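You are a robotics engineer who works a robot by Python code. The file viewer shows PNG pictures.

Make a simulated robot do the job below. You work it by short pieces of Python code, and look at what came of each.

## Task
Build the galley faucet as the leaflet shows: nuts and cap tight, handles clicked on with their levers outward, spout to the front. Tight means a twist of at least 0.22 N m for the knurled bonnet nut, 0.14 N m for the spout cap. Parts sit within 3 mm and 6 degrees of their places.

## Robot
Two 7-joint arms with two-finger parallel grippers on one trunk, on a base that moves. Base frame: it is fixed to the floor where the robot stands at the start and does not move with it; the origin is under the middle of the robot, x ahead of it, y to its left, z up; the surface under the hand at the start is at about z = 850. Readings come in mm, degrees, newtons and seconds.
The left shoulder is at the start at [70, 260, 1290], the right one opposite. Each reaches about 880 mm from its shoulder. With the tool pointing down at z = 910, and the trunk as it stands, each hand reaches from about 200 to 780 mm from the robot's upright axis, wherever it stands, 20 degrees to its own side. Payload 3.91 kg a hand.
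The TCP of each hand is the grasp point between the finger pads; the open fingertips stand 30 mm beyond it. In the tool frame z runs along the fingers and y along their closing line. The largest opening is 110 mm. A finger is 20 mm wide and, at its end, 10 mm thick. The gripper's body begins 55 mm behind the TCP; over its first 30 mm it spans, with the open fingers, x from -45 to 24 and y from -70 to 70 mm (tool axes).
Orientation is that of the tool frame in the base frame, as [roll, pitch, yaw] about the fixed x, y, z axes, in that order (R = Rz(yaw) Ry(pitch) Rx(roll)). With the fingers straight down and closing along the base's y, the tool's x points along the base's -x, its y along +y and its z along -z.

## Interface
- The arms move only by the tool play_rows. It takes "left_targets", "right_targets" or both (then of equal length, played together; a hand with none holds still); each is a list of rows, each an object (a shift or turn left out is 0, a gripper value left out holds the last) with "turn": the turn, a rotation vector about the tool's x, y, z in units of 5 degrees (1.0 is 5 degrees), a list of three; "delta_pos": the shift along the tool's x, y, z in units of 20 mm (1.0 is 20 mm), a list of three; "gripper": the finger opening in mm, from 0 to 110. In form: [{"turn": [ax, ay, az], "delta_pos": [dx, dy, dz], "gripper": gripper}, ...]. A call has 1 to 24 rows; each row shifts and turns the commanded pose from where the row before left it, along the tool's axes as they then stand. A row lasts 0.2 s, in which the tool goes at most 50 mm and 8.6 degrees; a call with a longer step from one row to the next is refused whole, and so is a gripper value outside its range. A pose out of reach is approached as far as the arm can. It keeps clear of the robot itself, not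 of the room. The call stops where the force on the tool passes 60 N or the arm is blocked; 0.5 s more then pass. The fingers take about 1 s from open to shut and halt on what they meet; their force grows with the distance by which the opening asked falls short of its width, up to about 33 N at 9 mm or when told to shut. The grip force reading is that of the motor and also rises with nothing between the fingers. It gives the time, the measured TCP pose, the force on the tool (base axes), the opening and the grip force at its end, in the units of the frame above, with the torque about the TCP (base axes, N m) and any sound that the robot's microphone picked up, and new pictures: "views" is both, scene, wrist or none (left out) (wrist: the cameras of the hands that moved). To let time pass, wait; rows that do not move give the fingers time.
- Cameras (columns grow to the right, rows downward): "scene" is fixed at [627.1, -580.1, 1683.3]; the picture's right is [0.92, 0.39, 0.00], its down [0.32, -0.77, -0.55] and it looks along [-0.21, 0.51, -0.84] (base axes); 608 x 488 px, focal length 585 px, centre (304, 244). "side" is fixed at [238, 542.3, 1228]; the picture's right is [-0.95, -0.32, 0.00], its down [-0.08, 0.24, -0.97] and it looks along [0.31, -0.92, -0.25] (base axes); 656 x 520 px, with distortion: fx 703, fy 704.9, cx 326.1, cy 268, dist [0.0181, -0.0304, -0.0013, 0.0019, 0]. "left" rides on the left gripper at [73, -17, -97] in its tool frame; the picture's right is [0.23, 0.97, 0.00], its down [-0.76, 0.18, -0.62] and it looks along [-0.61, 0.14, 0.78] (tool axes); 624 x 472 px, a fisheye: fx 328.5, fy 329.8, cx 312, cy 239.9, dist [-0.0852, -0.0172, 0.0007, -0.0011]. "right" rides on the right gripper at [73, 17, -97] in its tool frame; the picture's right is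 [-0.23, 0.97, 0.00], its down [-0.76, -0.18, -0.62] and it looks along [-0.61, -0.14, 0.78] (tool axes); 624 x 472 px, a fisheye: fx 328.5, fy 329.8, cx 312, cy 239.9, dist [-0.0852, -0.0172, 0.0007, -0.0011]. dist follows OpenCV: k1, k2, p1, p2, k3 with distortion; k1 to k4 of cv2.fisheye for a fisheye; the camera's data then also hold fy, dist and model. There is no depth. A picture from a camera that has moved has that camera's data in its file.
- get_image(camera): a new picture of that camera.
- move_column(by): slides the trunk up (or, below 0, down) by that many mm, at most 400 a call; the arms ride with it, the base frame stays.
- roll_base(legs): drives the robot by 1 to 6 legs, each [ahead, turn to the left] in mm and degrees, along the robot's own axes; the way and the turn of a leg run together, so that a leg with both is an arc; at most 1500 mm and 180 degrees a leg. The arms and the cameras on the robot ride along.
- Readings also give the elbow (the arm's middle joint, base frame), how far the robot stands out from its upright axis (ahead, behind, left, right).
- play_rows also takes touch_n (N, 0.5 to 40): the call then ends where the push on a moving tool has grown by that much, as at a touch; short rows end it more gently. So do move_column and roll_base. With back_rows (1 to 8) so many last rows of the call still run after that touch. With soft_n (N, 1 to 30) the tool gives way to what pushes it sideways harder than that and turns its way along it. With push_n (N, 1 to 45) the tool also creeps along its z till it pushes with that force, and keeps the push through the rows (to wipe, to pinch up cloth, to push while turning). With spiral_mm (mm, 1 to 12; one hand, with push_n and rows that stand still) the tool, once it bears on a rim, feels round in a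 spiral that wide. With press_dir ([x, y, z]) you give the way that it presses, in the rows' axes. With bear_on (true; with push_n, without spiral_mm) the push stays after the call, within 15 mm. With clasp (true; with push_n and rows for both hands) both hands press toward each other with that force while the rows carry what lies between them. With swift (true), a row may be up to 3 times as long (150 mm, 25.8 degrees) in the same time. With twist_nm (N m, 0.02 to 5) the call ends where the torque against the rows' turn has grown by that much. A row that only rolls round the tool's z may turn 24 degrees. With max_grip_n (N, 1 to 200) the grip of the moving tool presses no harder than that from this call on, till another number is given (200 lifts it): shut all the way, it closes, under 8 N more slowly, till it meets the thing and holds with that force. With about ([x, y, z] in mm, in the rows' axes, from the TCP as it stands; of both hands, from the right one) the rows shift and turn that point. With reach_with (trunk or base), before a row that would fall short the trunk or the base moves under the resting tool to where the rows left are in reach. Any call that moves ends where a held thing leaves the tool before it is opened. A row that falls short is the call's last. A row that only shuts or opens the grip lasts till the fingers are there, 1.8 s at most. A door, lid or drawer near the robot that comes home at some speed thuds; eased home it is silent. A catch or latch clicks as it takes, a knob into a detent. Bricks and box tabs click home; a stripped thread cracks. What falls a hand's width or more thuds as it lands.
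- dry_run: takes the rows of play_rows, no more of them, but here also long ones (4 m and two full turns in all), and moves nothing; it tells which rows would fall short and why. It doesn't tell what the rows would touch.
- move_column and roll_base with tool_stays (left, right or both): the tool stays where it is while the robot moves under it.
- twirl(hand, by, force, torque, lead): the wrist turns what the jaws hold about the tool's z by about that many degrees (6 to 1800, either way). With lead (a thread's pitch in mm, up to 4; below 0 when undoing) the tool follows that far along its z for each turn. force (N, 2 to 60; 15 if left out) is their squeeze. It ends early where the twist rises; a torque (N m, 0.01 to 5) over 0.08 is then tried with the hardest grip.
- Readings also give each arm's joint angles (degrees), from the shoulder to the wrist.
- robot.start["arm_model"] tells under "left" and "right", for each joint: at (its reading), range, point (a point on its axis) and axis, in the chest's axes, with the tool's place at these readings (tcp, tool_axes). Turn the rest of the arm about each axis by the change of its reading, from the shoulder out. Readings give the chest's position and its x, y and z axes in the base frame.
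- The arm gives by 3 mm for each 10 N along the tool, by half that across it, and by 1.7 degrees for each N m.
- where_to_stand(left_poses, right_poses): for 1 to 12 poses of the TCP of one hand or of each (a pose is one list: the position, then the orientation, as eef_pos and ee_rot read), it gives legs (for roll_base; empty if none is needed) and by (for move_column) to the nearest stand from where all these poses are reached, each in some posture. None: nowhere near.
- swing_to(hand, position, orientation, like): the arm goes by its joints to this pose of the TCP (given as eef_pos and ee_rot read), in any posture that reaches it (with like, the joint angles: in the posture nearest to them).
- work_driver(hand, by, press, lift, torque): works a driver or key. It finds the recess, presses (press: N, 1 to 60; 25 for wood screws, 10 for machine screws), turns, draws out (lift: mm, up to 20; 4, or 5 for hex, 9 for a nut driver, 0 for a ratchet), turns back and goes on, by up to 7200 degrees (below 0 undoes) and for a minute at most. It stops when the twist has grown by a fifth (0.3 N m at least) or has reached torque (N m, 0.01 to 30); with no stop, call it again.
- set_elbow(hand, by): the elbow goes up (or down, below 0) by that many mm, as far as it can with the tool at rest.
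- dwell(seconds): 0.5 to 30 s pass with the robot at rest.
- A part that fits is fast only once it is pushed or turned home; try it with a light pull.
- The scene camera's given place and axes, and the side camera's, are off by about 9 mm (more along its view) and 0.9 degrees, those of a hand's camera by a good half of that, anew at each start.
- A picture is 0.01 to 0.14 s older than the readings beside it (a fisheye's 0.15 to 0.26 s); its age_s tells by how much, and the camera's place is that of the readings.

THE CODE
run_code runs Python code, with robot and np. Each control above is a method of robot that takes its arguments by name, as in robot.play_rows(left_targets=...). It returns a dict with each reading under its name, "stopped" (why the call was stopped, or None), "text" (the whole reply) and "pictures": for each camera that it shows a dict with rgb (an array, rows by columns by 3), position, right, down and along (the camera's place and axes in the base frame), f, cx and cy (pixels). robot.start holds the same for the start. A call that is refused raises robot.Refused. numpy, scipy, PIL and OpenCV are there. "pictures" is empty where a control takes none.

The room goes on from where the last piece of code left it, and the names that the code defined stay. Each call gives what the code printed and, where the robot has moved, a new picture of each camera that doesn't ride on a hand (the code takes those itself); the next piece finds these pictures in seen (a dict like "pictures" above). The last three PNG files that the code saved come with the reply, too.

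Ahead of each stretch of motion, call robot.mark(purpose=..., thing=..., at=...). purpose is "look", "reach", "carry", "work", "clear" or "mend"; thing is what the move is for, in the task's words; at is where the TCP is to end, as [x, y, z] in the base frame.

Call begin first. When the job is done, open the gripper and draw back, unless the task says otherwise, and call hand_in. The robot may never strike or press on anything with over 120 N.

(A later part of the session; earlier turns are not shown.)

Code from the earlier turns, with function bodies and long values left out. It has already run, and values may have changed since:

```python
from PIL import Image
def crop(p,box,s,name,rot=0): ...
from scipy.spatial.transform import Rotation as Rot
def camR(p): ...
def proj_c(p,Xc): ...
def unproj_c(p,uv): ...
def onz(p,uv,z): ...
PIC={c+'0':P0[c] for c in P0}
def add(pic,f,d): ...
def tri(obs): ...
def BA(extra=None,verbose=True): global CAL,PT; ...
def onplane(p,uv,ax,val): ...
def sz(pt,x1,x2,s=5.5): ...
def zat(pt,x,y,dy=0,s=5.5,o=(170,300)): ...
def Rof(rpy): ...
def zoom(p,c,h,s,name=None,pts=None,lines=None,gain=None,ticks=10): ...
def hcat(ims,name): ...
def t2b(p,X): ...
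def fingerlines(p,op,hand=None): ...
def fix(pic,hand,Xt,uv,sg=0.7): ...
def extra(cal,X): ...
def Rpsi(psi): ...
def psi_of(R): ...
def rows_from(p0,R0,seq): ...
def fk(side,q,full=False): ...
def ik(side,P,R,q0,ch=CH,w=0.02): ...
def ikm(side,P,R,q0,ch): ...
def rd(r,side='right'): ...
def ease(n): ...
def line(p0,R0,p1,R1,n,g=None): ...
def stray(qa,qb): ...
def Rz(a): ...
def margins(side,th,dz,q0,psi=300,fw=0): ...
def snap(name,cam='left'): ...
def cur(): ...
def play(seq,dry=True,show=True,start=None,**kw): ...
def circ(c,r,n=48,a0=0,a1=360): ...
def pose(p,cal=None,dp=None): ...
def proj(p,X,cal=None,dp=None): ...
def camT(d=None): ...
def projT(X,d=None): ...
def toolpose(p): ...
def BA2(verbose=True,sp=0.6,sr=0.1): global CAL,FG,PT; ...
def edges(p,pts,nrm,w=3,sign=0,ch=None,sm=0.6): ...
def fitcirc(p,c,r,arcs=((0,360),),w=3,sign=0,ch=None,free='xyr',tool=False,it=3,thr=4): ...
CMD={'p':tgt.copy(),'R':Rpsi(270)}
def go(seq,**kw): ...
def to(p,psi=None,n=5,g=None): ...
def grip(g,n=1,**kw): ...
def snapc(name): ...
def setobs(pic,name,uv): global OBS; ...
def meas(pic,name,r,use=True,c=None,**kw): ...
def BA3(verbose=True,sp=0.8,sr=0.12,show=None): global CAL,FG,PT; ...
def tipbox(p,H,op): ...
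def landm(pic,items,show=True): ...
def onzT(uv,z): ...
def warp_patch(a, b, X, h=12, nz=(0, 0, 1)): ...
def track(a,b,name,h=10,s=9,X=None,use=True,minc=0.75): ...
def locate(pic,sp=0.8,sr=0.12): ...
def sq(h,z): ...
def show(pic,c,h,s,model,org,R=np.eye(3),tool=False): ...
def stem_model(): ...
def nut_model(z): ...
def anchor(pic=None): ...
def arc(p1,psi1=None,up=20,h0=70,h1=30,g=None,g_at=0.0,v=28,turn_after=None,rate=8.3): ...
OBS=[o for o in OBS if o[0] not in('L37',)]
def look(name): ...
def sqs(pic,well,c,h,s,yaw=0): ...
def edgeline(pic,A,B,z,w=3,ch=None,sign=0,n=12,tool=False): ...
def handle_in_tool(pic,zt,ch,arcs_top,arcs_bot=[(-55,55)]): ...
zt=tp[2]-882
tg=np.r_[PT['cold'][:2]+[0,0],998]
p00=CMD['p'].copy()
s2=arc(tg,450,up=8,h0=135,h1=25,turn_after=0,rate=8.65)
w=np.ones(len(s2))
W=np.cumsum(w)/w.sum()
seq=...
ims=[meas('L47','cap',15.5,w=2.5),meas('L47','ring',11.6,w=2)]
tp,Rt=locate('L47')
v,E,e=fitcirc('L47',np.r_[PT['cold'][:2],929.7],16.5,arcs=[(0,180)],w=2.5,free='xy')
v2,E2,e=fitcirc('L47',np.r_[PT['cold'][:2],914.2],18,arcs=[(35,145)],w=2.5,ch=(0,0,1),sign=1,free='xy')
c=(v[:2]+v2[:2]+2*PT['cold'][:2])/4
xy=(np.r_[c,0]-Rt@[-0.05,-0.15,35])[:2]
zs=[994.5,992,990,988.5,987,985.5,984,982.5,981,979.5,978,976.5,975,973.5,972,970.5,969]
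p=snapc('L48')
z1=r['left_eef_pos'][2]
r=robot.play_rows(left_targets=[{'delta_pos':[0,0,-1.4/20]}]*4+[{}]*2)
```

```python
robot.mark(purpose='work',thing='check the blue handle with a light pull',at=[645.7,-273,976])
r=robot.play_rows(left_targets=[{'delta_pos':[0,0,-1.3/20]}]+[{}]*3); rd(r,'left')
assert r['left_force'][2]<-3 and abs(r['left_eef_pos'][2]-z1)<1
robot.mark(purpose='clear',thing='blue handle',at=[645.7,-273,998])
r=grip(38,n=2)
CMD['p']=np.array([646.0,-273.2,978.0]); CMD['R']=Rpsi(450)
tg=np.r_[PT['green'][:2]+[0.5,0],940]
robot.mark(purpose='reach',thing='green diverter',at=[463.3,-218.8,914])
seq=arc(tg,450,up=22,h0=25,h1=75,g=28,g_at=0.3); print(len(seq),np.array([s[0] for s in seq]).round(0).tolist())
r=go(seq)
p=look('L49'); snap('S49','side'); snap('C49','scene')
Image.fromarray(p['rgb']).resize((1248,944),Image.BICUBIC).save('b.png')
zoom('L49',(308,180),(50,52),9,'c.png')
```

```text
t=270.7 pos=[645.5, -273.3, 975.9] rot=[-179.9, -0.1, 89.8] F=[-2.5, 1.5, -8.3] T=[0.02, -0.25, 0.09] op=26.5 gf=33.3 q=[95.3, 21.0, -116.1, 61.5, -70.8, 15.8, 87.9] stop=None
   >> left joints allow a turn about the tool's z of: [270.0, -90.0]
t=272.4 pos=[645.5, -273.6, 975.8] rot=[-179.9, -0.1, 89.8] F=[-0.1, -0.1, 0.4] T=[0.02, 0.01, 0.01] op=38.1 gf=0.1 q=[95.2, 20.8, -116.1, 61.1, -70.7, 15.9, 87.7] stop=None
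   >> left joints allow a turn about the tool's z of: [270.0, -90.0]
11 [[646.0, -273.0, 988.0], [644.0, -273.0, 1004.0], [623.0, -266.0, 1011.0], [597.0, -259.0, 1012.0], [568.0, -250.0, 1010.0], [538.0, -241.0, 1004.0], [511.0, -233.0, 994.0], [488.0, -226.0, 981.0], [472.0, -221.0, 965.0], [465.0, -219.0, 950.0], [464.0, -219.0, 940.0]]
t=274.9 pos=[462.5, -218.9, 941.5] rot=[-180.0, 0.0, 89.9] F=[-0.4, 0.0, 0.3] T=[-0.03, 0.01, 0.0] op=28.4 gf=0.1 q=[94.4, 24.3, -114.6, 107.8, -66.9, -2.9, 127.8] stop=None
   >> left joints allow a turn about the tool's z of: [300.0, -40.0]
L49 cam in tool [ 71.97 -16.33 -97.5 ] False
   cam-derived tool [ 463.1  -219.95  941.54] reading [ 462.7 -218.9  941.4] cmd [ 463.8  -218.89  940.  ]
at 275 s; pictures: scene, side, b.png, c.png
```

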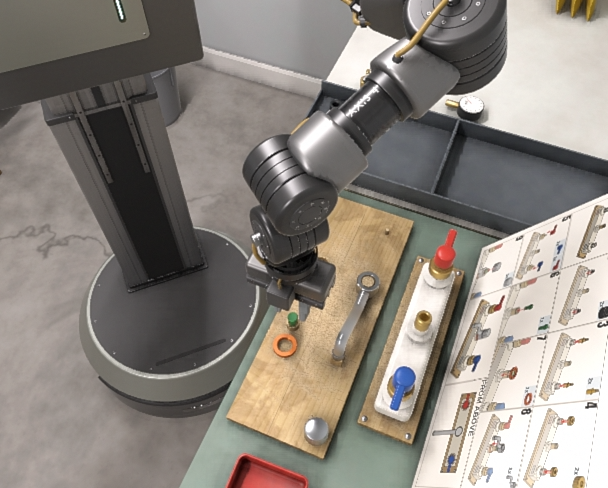

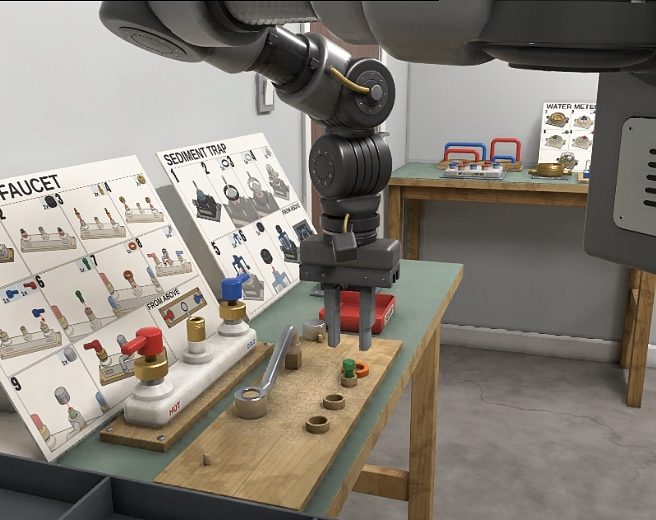

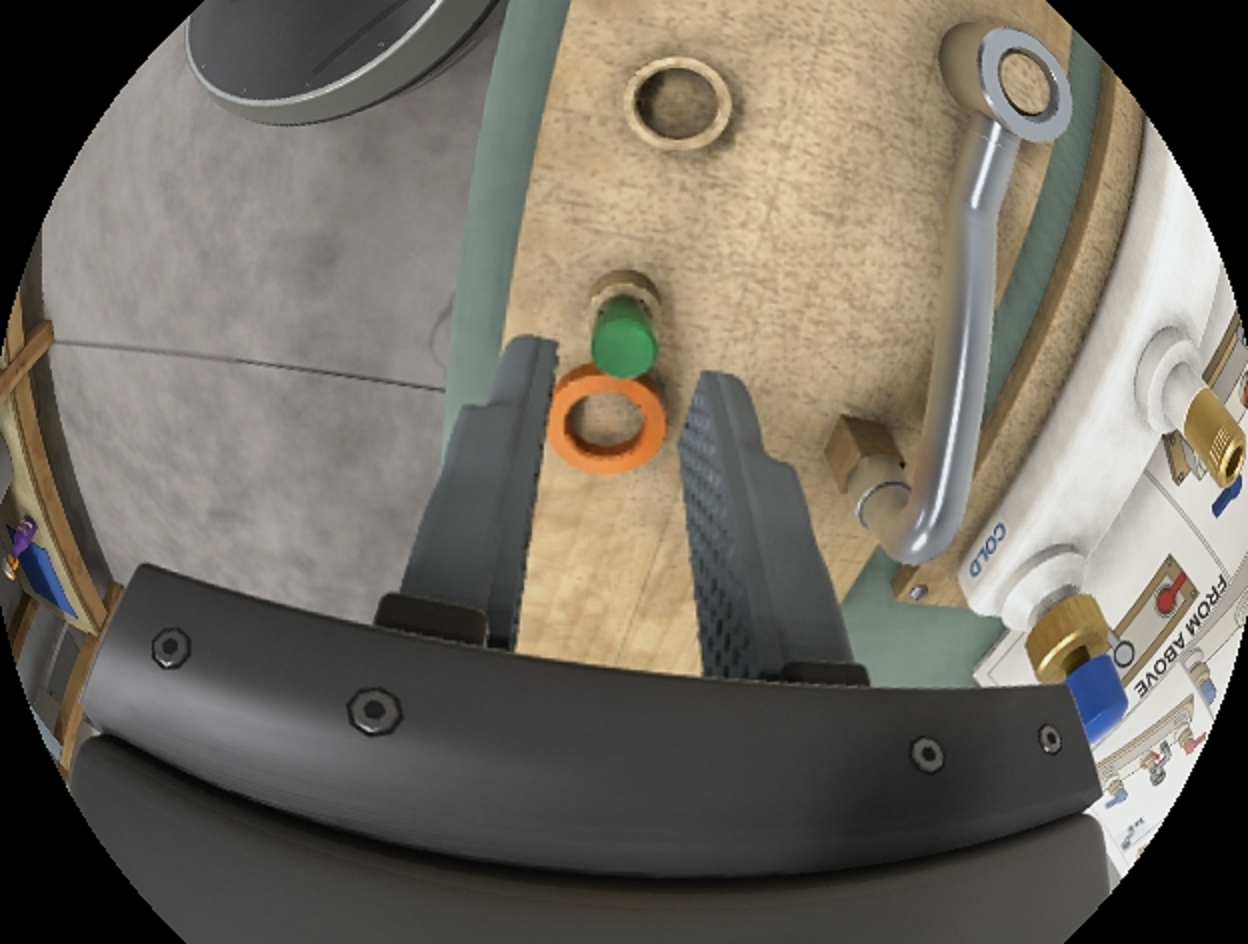

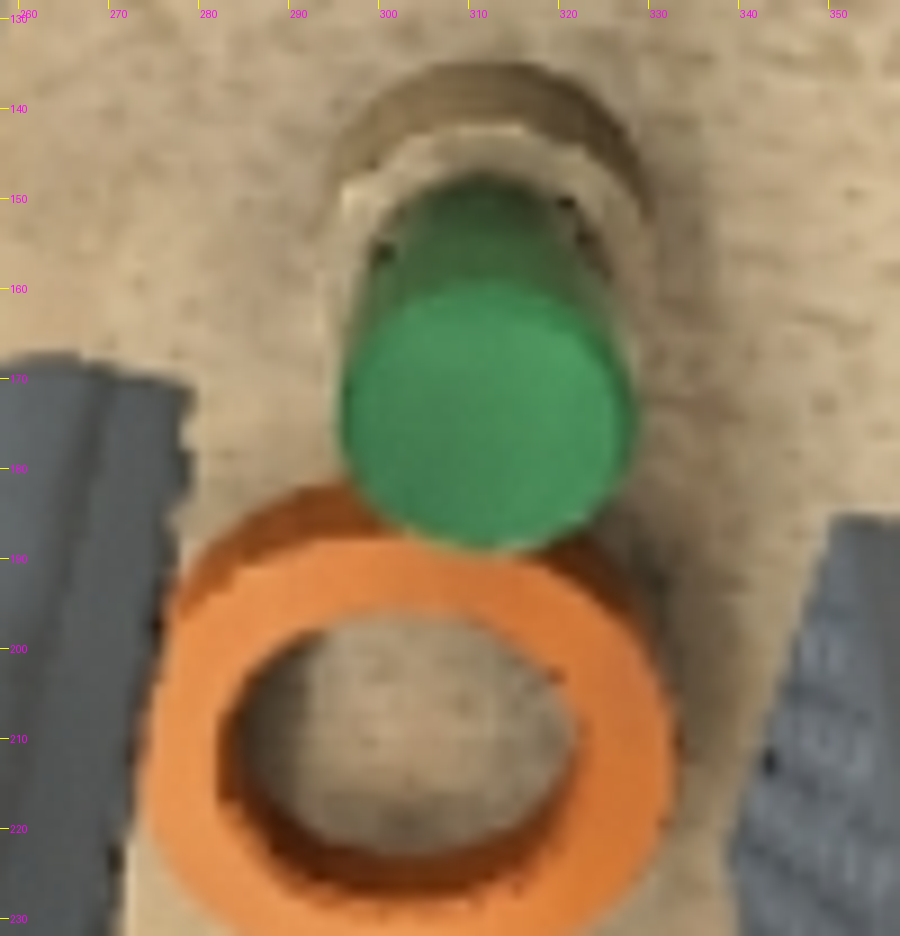

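```python
P=PIC['L49']
ims=[meas('L49','green',7.9,c=onz(P,(312,174.5),PT['green'][2]),w=2,arcs=[(170,370)],ch=(-1,1,0),sign=-1),meas('L49','ring',11.6,c=onz(P,(302,212),PT['ring'][2]),w=2),meas('L49','hub',11.6,c=onz(P,(513,42),PT['hub'][2]),w=2,sign=1),zoom('L49',(459,297),10,14),zoom('L49',(615,232),12,12)]
hcat(ims,'b.png')
setobs('L49','s_cf',(459.3,296.3))
OBS=[o for o in OBS if o[0] not in ('L31','L42','L43','L44','L46')]
BA3(verbose=False)
for n in ['hot','cold','post','ring','green','hub','cap']: print(n,PT[n])
print([(o[1],(proj('L49',PT[o[1]])[0]-o[2]).round(1)) for o in OBS if o[0]=='L49'])
tp,Rt=toolpose('L49'); print(tp,Rot.from_matrix(Rt).as_euler('xyz',degrees=True),(PT['green']-tp)@Rt)
CMD['p']=tp.copy(); CMD['R']=Rpsi(450)
r=go(to(np.r_[PT['green'][:2],913.8],450,n=5,g=23))
p=look('L50')
for n in ['green','ring','hub','s_cf']: track('L49','L50',n,h=(18 if n!='s_cf' else 8))
tp,Rt=locate('L50'); g_off=(PT['green']-tp)@Rt; print('green in tool',g_off)
zoom('L50',(310,195),(45,45),10,'a.png',lines=[projT(circ(g_off,7.9))])
```

```text
L49 green [ 463.58 -220.19  889.99    7.91] 0.05 [312.05 175.06]
L49 ring [ 465.88 -257.13  867.15   11.62] 0.15 [302.65 212.56]
L49 hub [ 548.22 -113.83  883.8    11.64] 0.08 [515.03  42.22]
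left [ 1.15 -2.42  9.2   0.3  -0.34  0.64] [0.17 0.42 0.58 0.06 0.06 0.06] FG [ 0.89  9.82 29.99] [0.13 0.15 0.59] cost 180.4
hot [645.74 -69.11 924.38]
cold [ 645.62 -273.19  924.57]
post [ 645.67 -171.    941.75]
ring [ 465.75 -256.17  867.38]
green [ 463.3  -219.02  890.36]
hub [ 547.58 -113.06  884.02]
cap [ 557.65 -358.4   883.3 ]
[('green', array([ 0. , -0.2])), ('ring', array([0. , 0.1])), ('hub', array([-0.2,  0. ])), ('s_cf', array([0.1, 0.1]))]
[ 462.88 -219.28  941.21] [-179.91    0.09   89.8 ] [ 0.35  0.51 50.84]
t=276.6 pos=[462.4, -217.3, 915.3] rot=[-179.9, 0.0, 89.9] F=[-0.4, 1.0, 0.4] T=[0.01, 0.02, 0.0] op=23.3 gf=0.1 q=[91.1, 24.0, -115.5, 105.5, -65.3, -5.4, 125.9] stop=None
   >> left joints allow a turn about the tool's z of: [300.0, -50.0]
L50 cam in tool [ 72.27 -15.03 -96.  ] False
   cam-derived tool [ 463.81 -218.    914.26] reading [ 462.2 -217.2  915.6] cmd [ 463.3  -219.02  913.8 ]
  green:[2.8 0.4] 0.78  ring:[1.2 0.8] 0.93  hub:[2.  1.8] 0.83  s_cf:[-4.   6.8] 0.40
 L50 tool [ 462.75 -218.15  913.97] [-179.89    0.09   89.8 ] sd [0.23 0.27 0.25] res [0.3 0.5 0.2]
green in tool [-0.83  0.6  23.61]
at 277 s; pictures: scene, side, b.png, a.png
```

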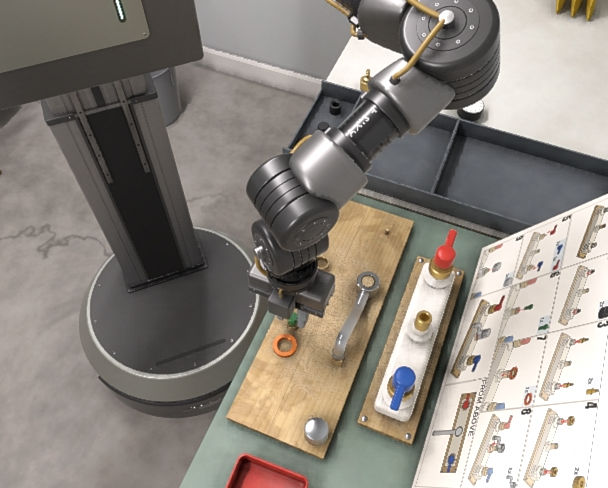

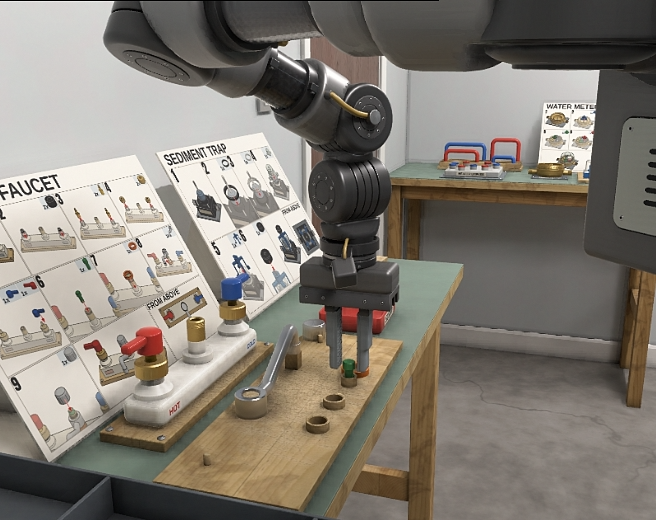

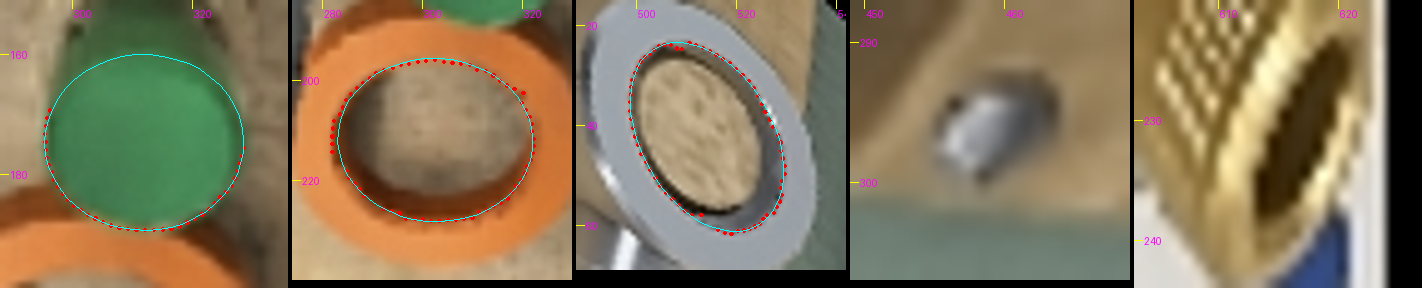

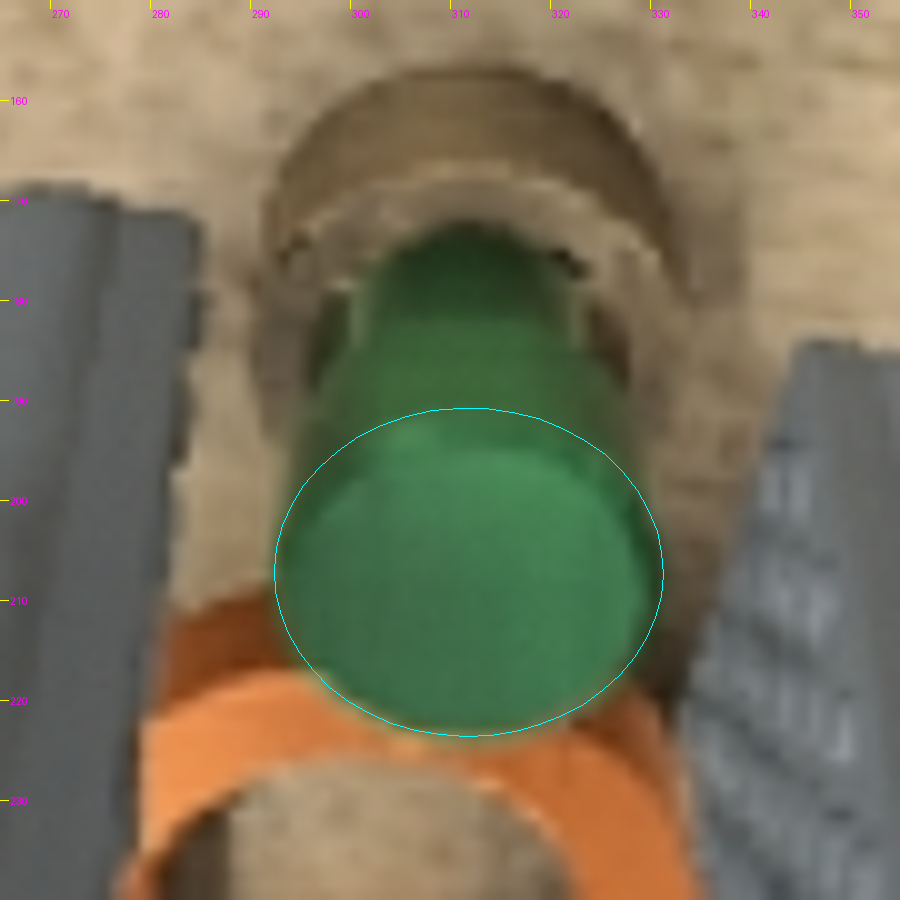

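```python
r=grip(0)
assert 13<r['left_opening']<17
CMD['p']=tp.copy()
tg=np.r_[PT['post'][:2]+[-0.3,0.8],1008]
robot.mark(purpose='carry',thing='green diverter into the centre post',at=[645.7,-170.3,973])
seq=arc(tg,450,up=22,h0=95,h1=22); print(len(seq),np.array([s[0] for s in seq]).round(0).tolist())
r=go(seq)
p=look('L51'); snap('S51','side'); snap('C51','scene')
Image.fromarray(p['rgb']).resize((1248,944),Image.BICUBIC).save('b.png')
zoom('L51',(310,178),(35,55),10,'a.png',lines=[proj('L51',circ(PT['post'],6)),proj('L51',circ(PT['post'],10.9))])
hcat([zoom('S51',(195,305),(20,32),14),zoom('C51',(425,310),(20,32),14)],'c.png')
```

```text
t=277.9 pos=[462.3, -217.4, 915.5] rot=[-180.0, 0.0, 89.9] F=[-0.1, -0.2, -0.1] T=[-0.02, 0.0, 0.0] op=14.1 gf=33.0 q=[91.1, 24.0, -115.5, 105.5, -65.3, -5.4, 125.9] stop=None
   >> left joints allow a turn about the tool's z of: [300.0, -50.0]
12 [[463.0, -218.0, 923.0], [463.0, -218.0, 939.0], [467.0, -217.0, 959.0], [480.0, -214.0, 980.0], [501.0, -208.0, 997.0], [527.0, -201.0, 1009.0], [554.0, -194.0, 1016.0], [581.0, -187.0, 1020.0], [605.0, -181.0, 1020.0], [625.0, -176.0, 1018.0], [639.0, -172.0, 1014.0], [645.0, -170.0, 1008.0]]
t=280.9 pos=[647.7, -170.7, 1007.4] rot=[-179.9, 0.0, 89.9] F=[-0.2, 0.3, -0.1] T=[-0.01, 0.0, 0.0] op=14.1 gf=32.9 q=[103.4, 37.7, -119.4, 87.0, -69.3, 11.8, 94.6] stop=None
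   >> left joints allow a turn about the tool's z of: [270.0, -80.0]
L51 cam in tool [ 72.17 -17.89 -96.37] False
   cam-derived tool [ 646.48 -171.65 1006.54] reading [ 647.5 -170.8 1007.5] cmd [ 645.37 -170.2  1008.  ]
at 281 s; pictures: scene, side, b.png, a.png, c.png
```

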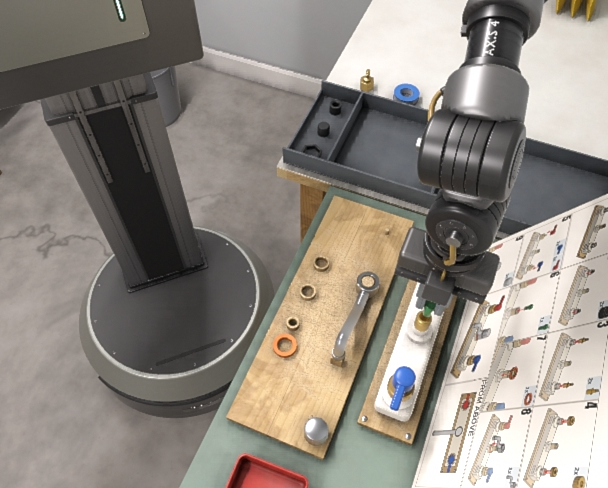

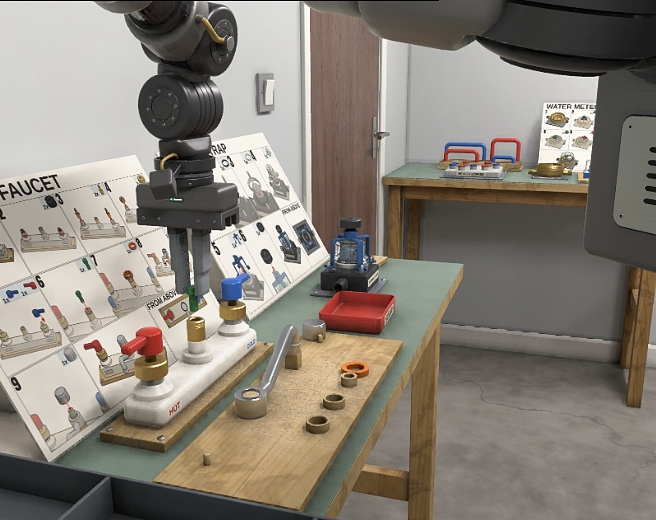

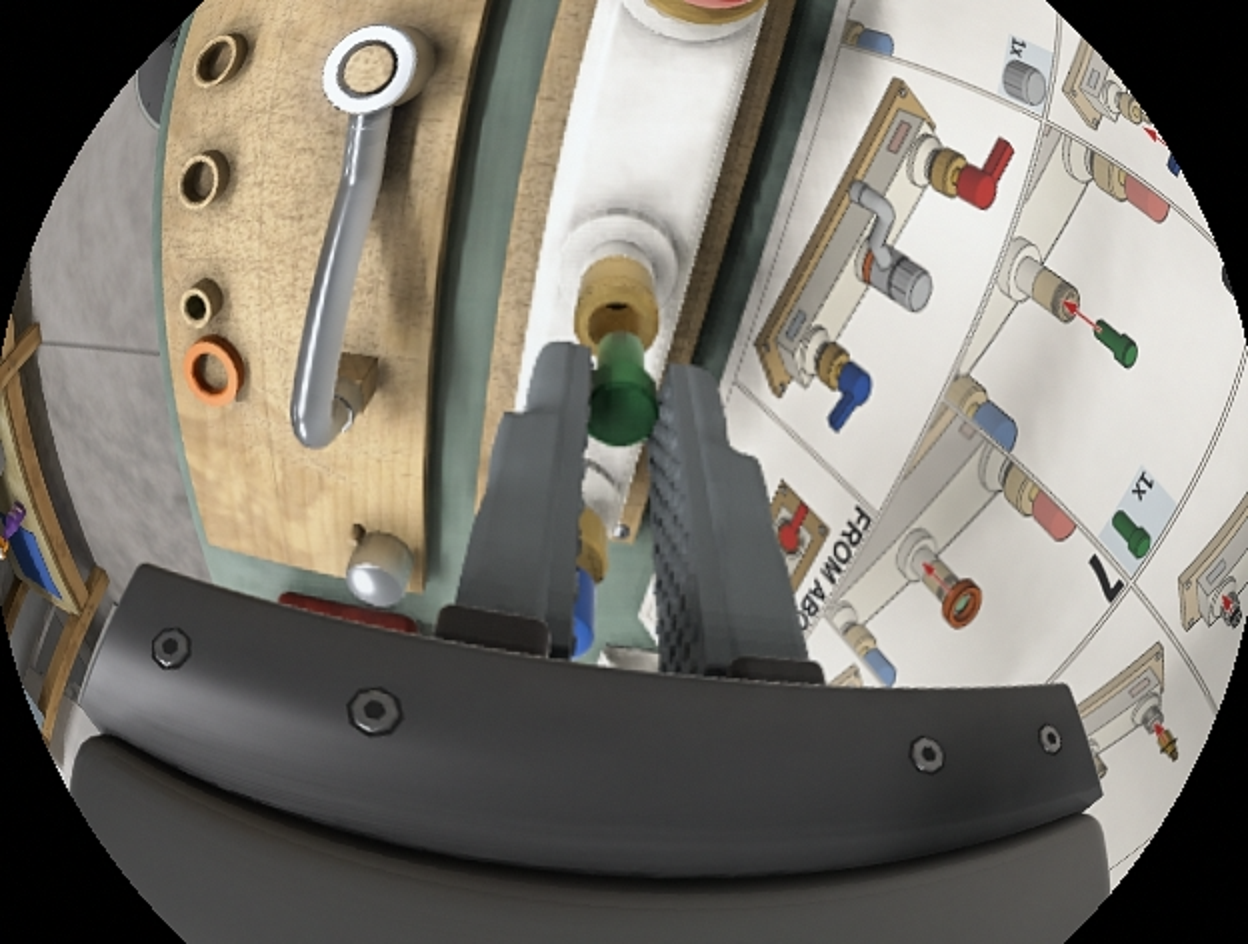

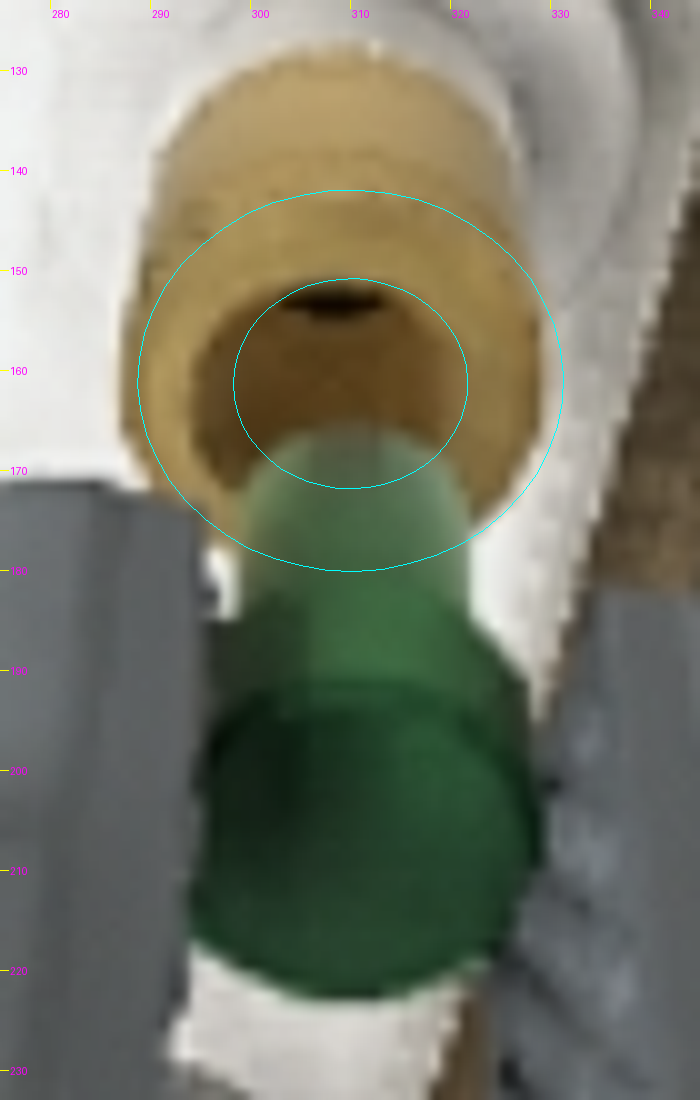

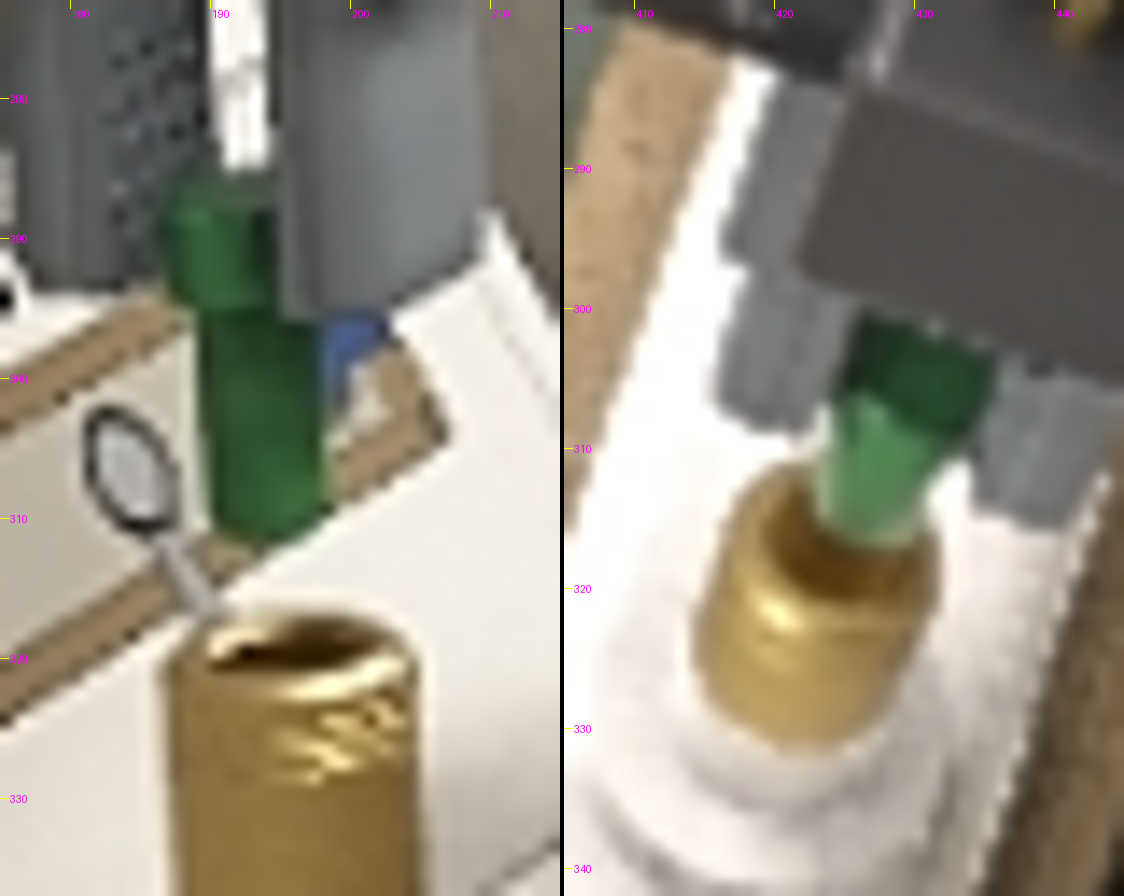

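```python
P=PIC['L51']
ims=[meas('L51','hub',11.6,w=3,sign=1),meas('L51','ring',11.6,w=2.5),meas('L51','cap',15.5,w=2.5)]
setobs('L51','s_cb',(311.3,266))
tp,Rt=locate('L51')
v,E,e=fitcirc('L51',onz(P,(308,163),942.5),7.2,arcs=[(50,200)],w=2,sign=1); print('mouth',v,e)
v2,E2,e=fitcirc('L51',np.r_[PT['post'][:2],940],10.9,arcs=[(-10,15),(165,195)],w=3,ch=(0,0,1),sign=1,free='xr'); print('outer',v2,e)
v3,E3,e=fitcirc('L51',np.r_[PT['post'][:2],918],10.9,arcs=[(30,150)],w=3,ch=(-1,0,1),sign=1,free='xy'); print('brass bottom',v3,e)
print(PT['post'])
for z in (23.5,24.5,25.5):
    a,Ea,e=fitcirc('L51',[-.8,0,z+0.7],7.7,arcs=[(130,240)],w=2.5,sign=1,tool=True); b,Eb,e=fitcirc('L51',[-.8,0,z+28],5.3,arcs=[(-80,80)],w=2.5,ch=(-1,1,0),sign=-1,tool=True); print(z,a,b)
hcat(ims,'b.png')
zoom('L51',(310,178),(35,55),10,'a.png',pts=np.vstack([E,E2,E3,Ea,Eb]),lines=[proj('L51',circ(PT['post']+[0,0,0.7],7.2))])
S=PIC['S51']; H={'tcp':tp,'Rt':Rt}
gm=[circ([-.8,0,24.3],7),circ([-.8,0,31.8],7.7),circ([-.8,0,52.5],5.4),circ([-.8,0,54.3],4)]
zoom('S51',(195,305),(20,32),14,'c.png',lines=tipbox(S,H,14.1)+[proj(S,t2b(H,l)) for l in gm]+[proj(S,circ(PT['post']+[0,0,0.7],7.2)),proj(S,circ(PT['post']+[0,0,-1.5],10.9))])
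```

```text
L51 hub [ 546.77 -113.95  884.02   11.6 ] 0.08 [183.22  34.47]
L51 ring [ 464.43 -257.48  867.38   11.72] 0.21 [105.06 187.16]
L51 cap [ 555.98 -361.25  883.3    15.54] 0.28 [186.91 293.33]

 L51 tool [ 647.1  -170.88 1006.17] [-179.88   -0.01   89.78] sd [0.35 0.35 0.39] res [0.1 0.1 0.4 0.1]
mouth [ 645.23 -171.02  942.5     6.92] 0.09659140078640593
outer [ 645.52 -171.    940.     11.06] 0.10576244521633171
brass bottom [ 645.43 -170.51  918.     10.9 ] 0.05321405290949244
[ 645.67 -171.    941.75]
23.5 [-2.03 -0.06 24.2   7.14] [-0.77 -0.13 51.5   5.49]
24.5 [-2.77  0.07 25.2   7.09] [-1.27 -0.02 52.5   5.54]
25.5 [-3.36  0.16 26.2   7.2 ] [-1.77  0.09 53.5   5.57]
at 281 s; pictures: b.png, a.png, c.png
```

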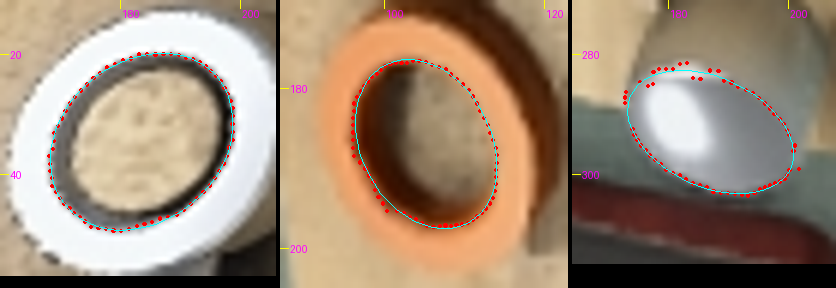

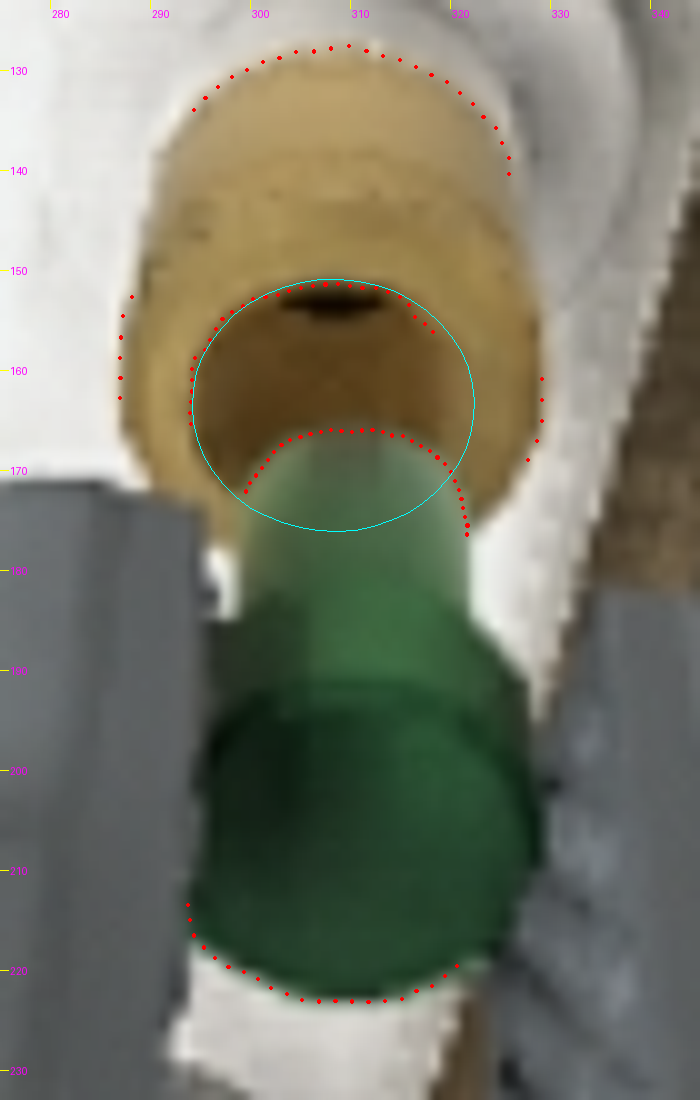

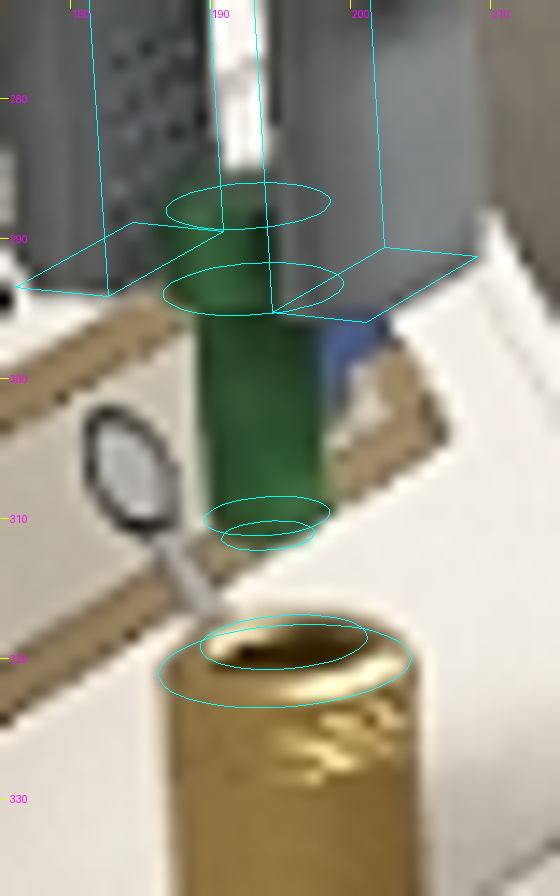

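```python
for z in (925,920,915,910): print(z,onz(P,(308.3,154.6),z))
CMD['p']=tp.copy(); CMD['R']=Rpsi(450)
xy=(np.array([645.6,-170.9,0])-Rt@[-0.9,-0.1,50])[:2]; print(xy)
zs=[1003,1000,998,996.5,995,993.5,992,990,987.5,985,982.5,980,978,976.5,975,973.5,972,970.5,969,967.5]
r=go([(np.r_[xy,z],Rpsi(450),None) for z in zs],touch_n=3.0)
p=snapc('L52'); snap('S52','side')
for n in ['hub','ring','cap']: track('L51','L52',n,h=16)
tp,Rt=locate('L52'); print('post in tool',(PT['post']-tp)@Rt)
hcat([zoom('L52',(310,185),(35,45),9),zoom('S52',(195,315),(20,28),14)],'a.png')
```

```text
925 [ 645.99 -173.34  925.  ]
920 [ 646.39 -175.45  920.  ]
915 [ 646.8  -177.56  915.  ]
910 [ 647.2  -179.67  910.  ]
[ 645.81 -170.01]
t=285.7 pos=[644.6, -170.5, 974.4] rot=[-180.0, 0.0, 89.9] F=[-0.5, -0.2, 0.1] T=[0.01, -0.03, -0.01] op=14.1 gf=32.7 q=[99.6, 37.4, -119.4, 85.8, -66.9, 9.4, 94.3] stop=stopped in row 19 (left hand): the force on the tool changed by as much as was asked; the commanded pose now lies on the row's line, as far along as the tool got
   >> left joints allow a turn about the tool's z of: [270.0, -80.0]
   >> stopped in row 19 (left hand): the force on the tool changed by as much as was asked; the commanded pose now lies on the row's line, as far along as the tool got
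L52 cam in tool [ 71.77 -15.83 -98.2 ] False
   cam-derived tool [ 645.41 -171.91  975.35] reading [ 644.6 -170.5  974.4] cmd [ 645.81 -170.01  967.5 ]
  hub:[-1.4  2. ] 0.97  ring:[-1.2  2.2] 0.98  cap:[ 1.8 -7.4] 0.67
 L52 tool [ 645.53 -170.75  974.3 ] [-179.95    0.05   89.74] sd [0.35 0.34 0.47] res [0.  0.1]
post in tool [-0.22  0.17 32.55]
at 286 s; pictures: scene, side, a.png
```

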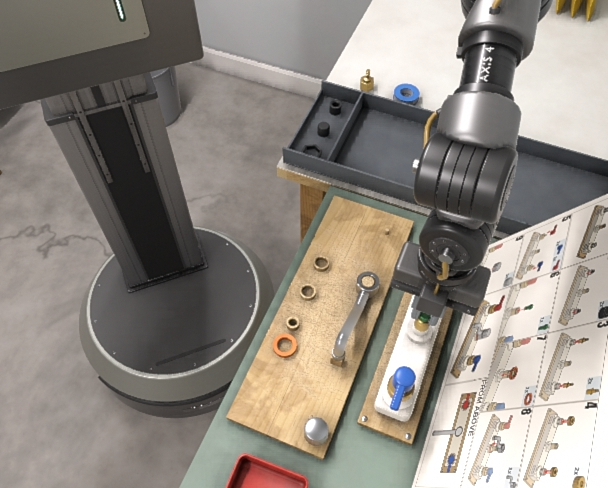

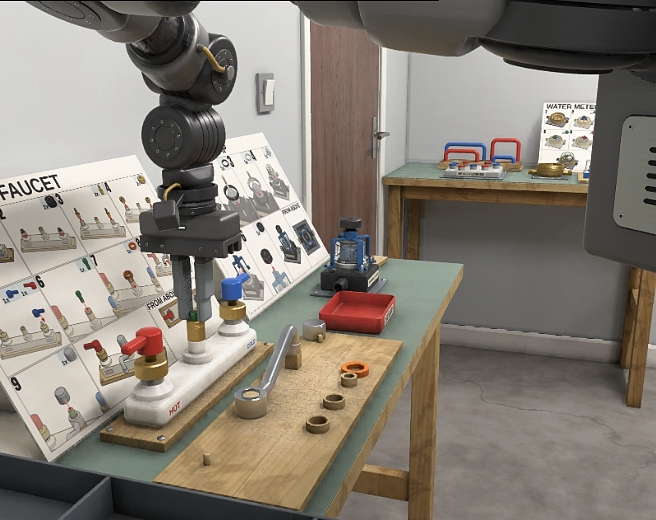

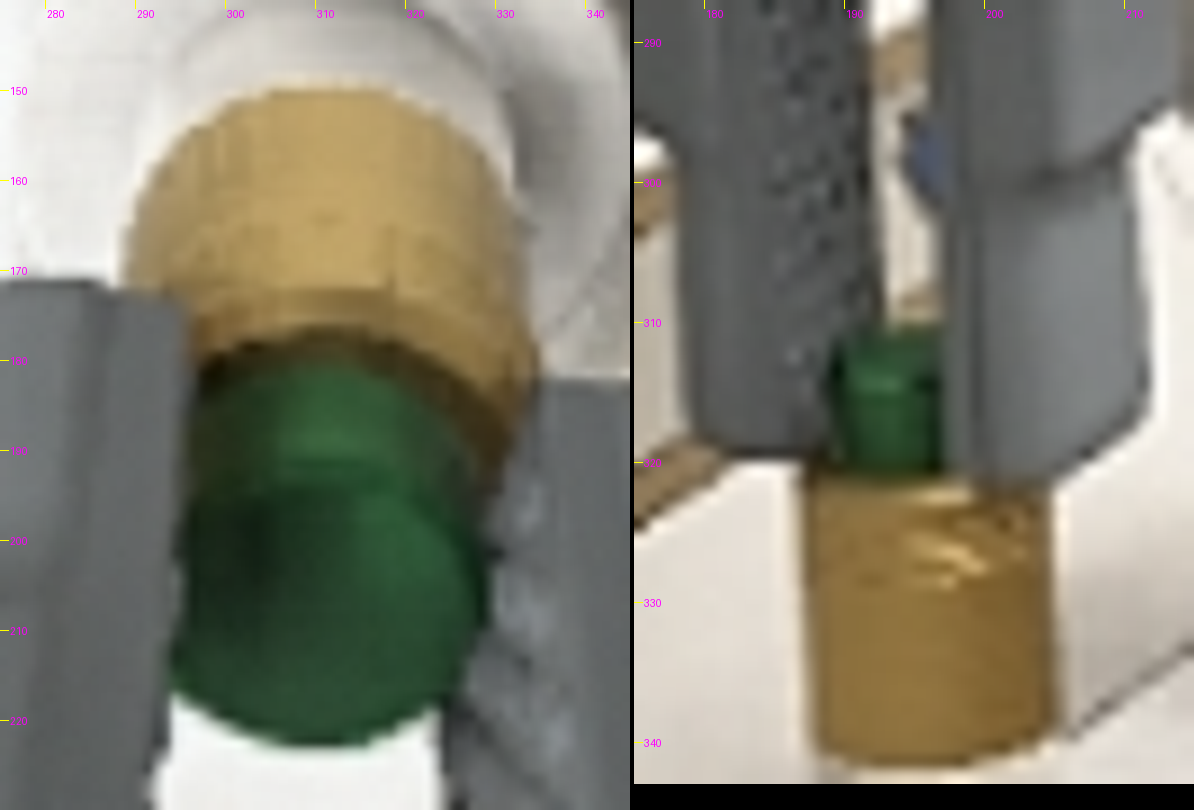

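```python
robot.mark(purpose='clear',thing='green diverter',at=[645.6,-170.8,990])
r=grip(26,n=2)
p=snapc('L53')
CMD['p']=tp.copy(); CMD['R']=Rpsi(450)
tg=np.r_[PT['ring'][:2]+[1,0],922]
robot.mark(purpose='reach',thing='orange ring',at=[465.8,-256.2,892])
seq=arc(tg,450,up=14,h0=25,h1=95,g=48,g_at=0.1); print(len(seq),np.array([s[0] for s in seq]).round(0).tolist())
r=go(seq)
p=look('L54'); snap('S54','side')
Image.fromarray(p['rgb']).resize((1248,944),Image.BICUBIC).save('b.png')
hcat([zoom('L53',(310,185),(35,45),9),zoom('S54',(195,325),(20,28),14)],'a.png')
```

```text
t=286.4 pos=[644.6, -170.7, 974.3] rot=[-180.0, 0.0, 89.9] F=[0.6, 0.8, -0.6] T=[0.02, -0.01, -0.01] op=25.4 gf=0.1 q=[99.6, 37.3, -119.4, 85.8, -66.9, 9.4, 94.2] stop=None
   >> left joints allow a turn about the tool's z of: [270.0, -80.0]
L53 cam in tool [ 71.67 -15.83 -98.2 ] False
   cam-derived tool [ 645.4  -172.21  975.24] reading [ 644.6 -170.7  974.3] cmd [ 645.81 -170.01  967.5 ]
12 [[646.0, -171.0, 984.0], [639.0, -174.0, 996.0], [621.0, -182.0, 1001.0], [599.0, -193.0, 1003.0], [574.0, -205.0, 1002.0], [547.0, -218.0, 998.0], [522.0, -230.0, 991.0], [499.0, -241.0, 979.0], [481.0, -249.0, 963.0], [471.0, -254.0, 946.0], [467.0, -256.0, 931.0], [467.0, -256.0, 922.0]]
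t=289.2 pos=[466.2, -256.1, 923.0] rot=[-180.0, -0.1, 89.9] F=[0.4, 0.8, -0.2] T=[-0.01, -0.03, 0.01] op=47.8 gf=0.1 q=[91.2, 19.7, -113.9, 97.6, -66.5, -1.8, 123.2] stop=None
   >> left joints allow a turn about the tool's z of: [300.0, -50.0]
L54 cam in tool [ 72.27 -16.2  -97.97] False
   cam-derived tool [ 466.76 -256.84  923.92] reading [ 466.1 -256.1  923.3] cmd [ 466.75 -256.17  922.  ]
at 290 s; pictures: scene, side, b.png, a.png
```

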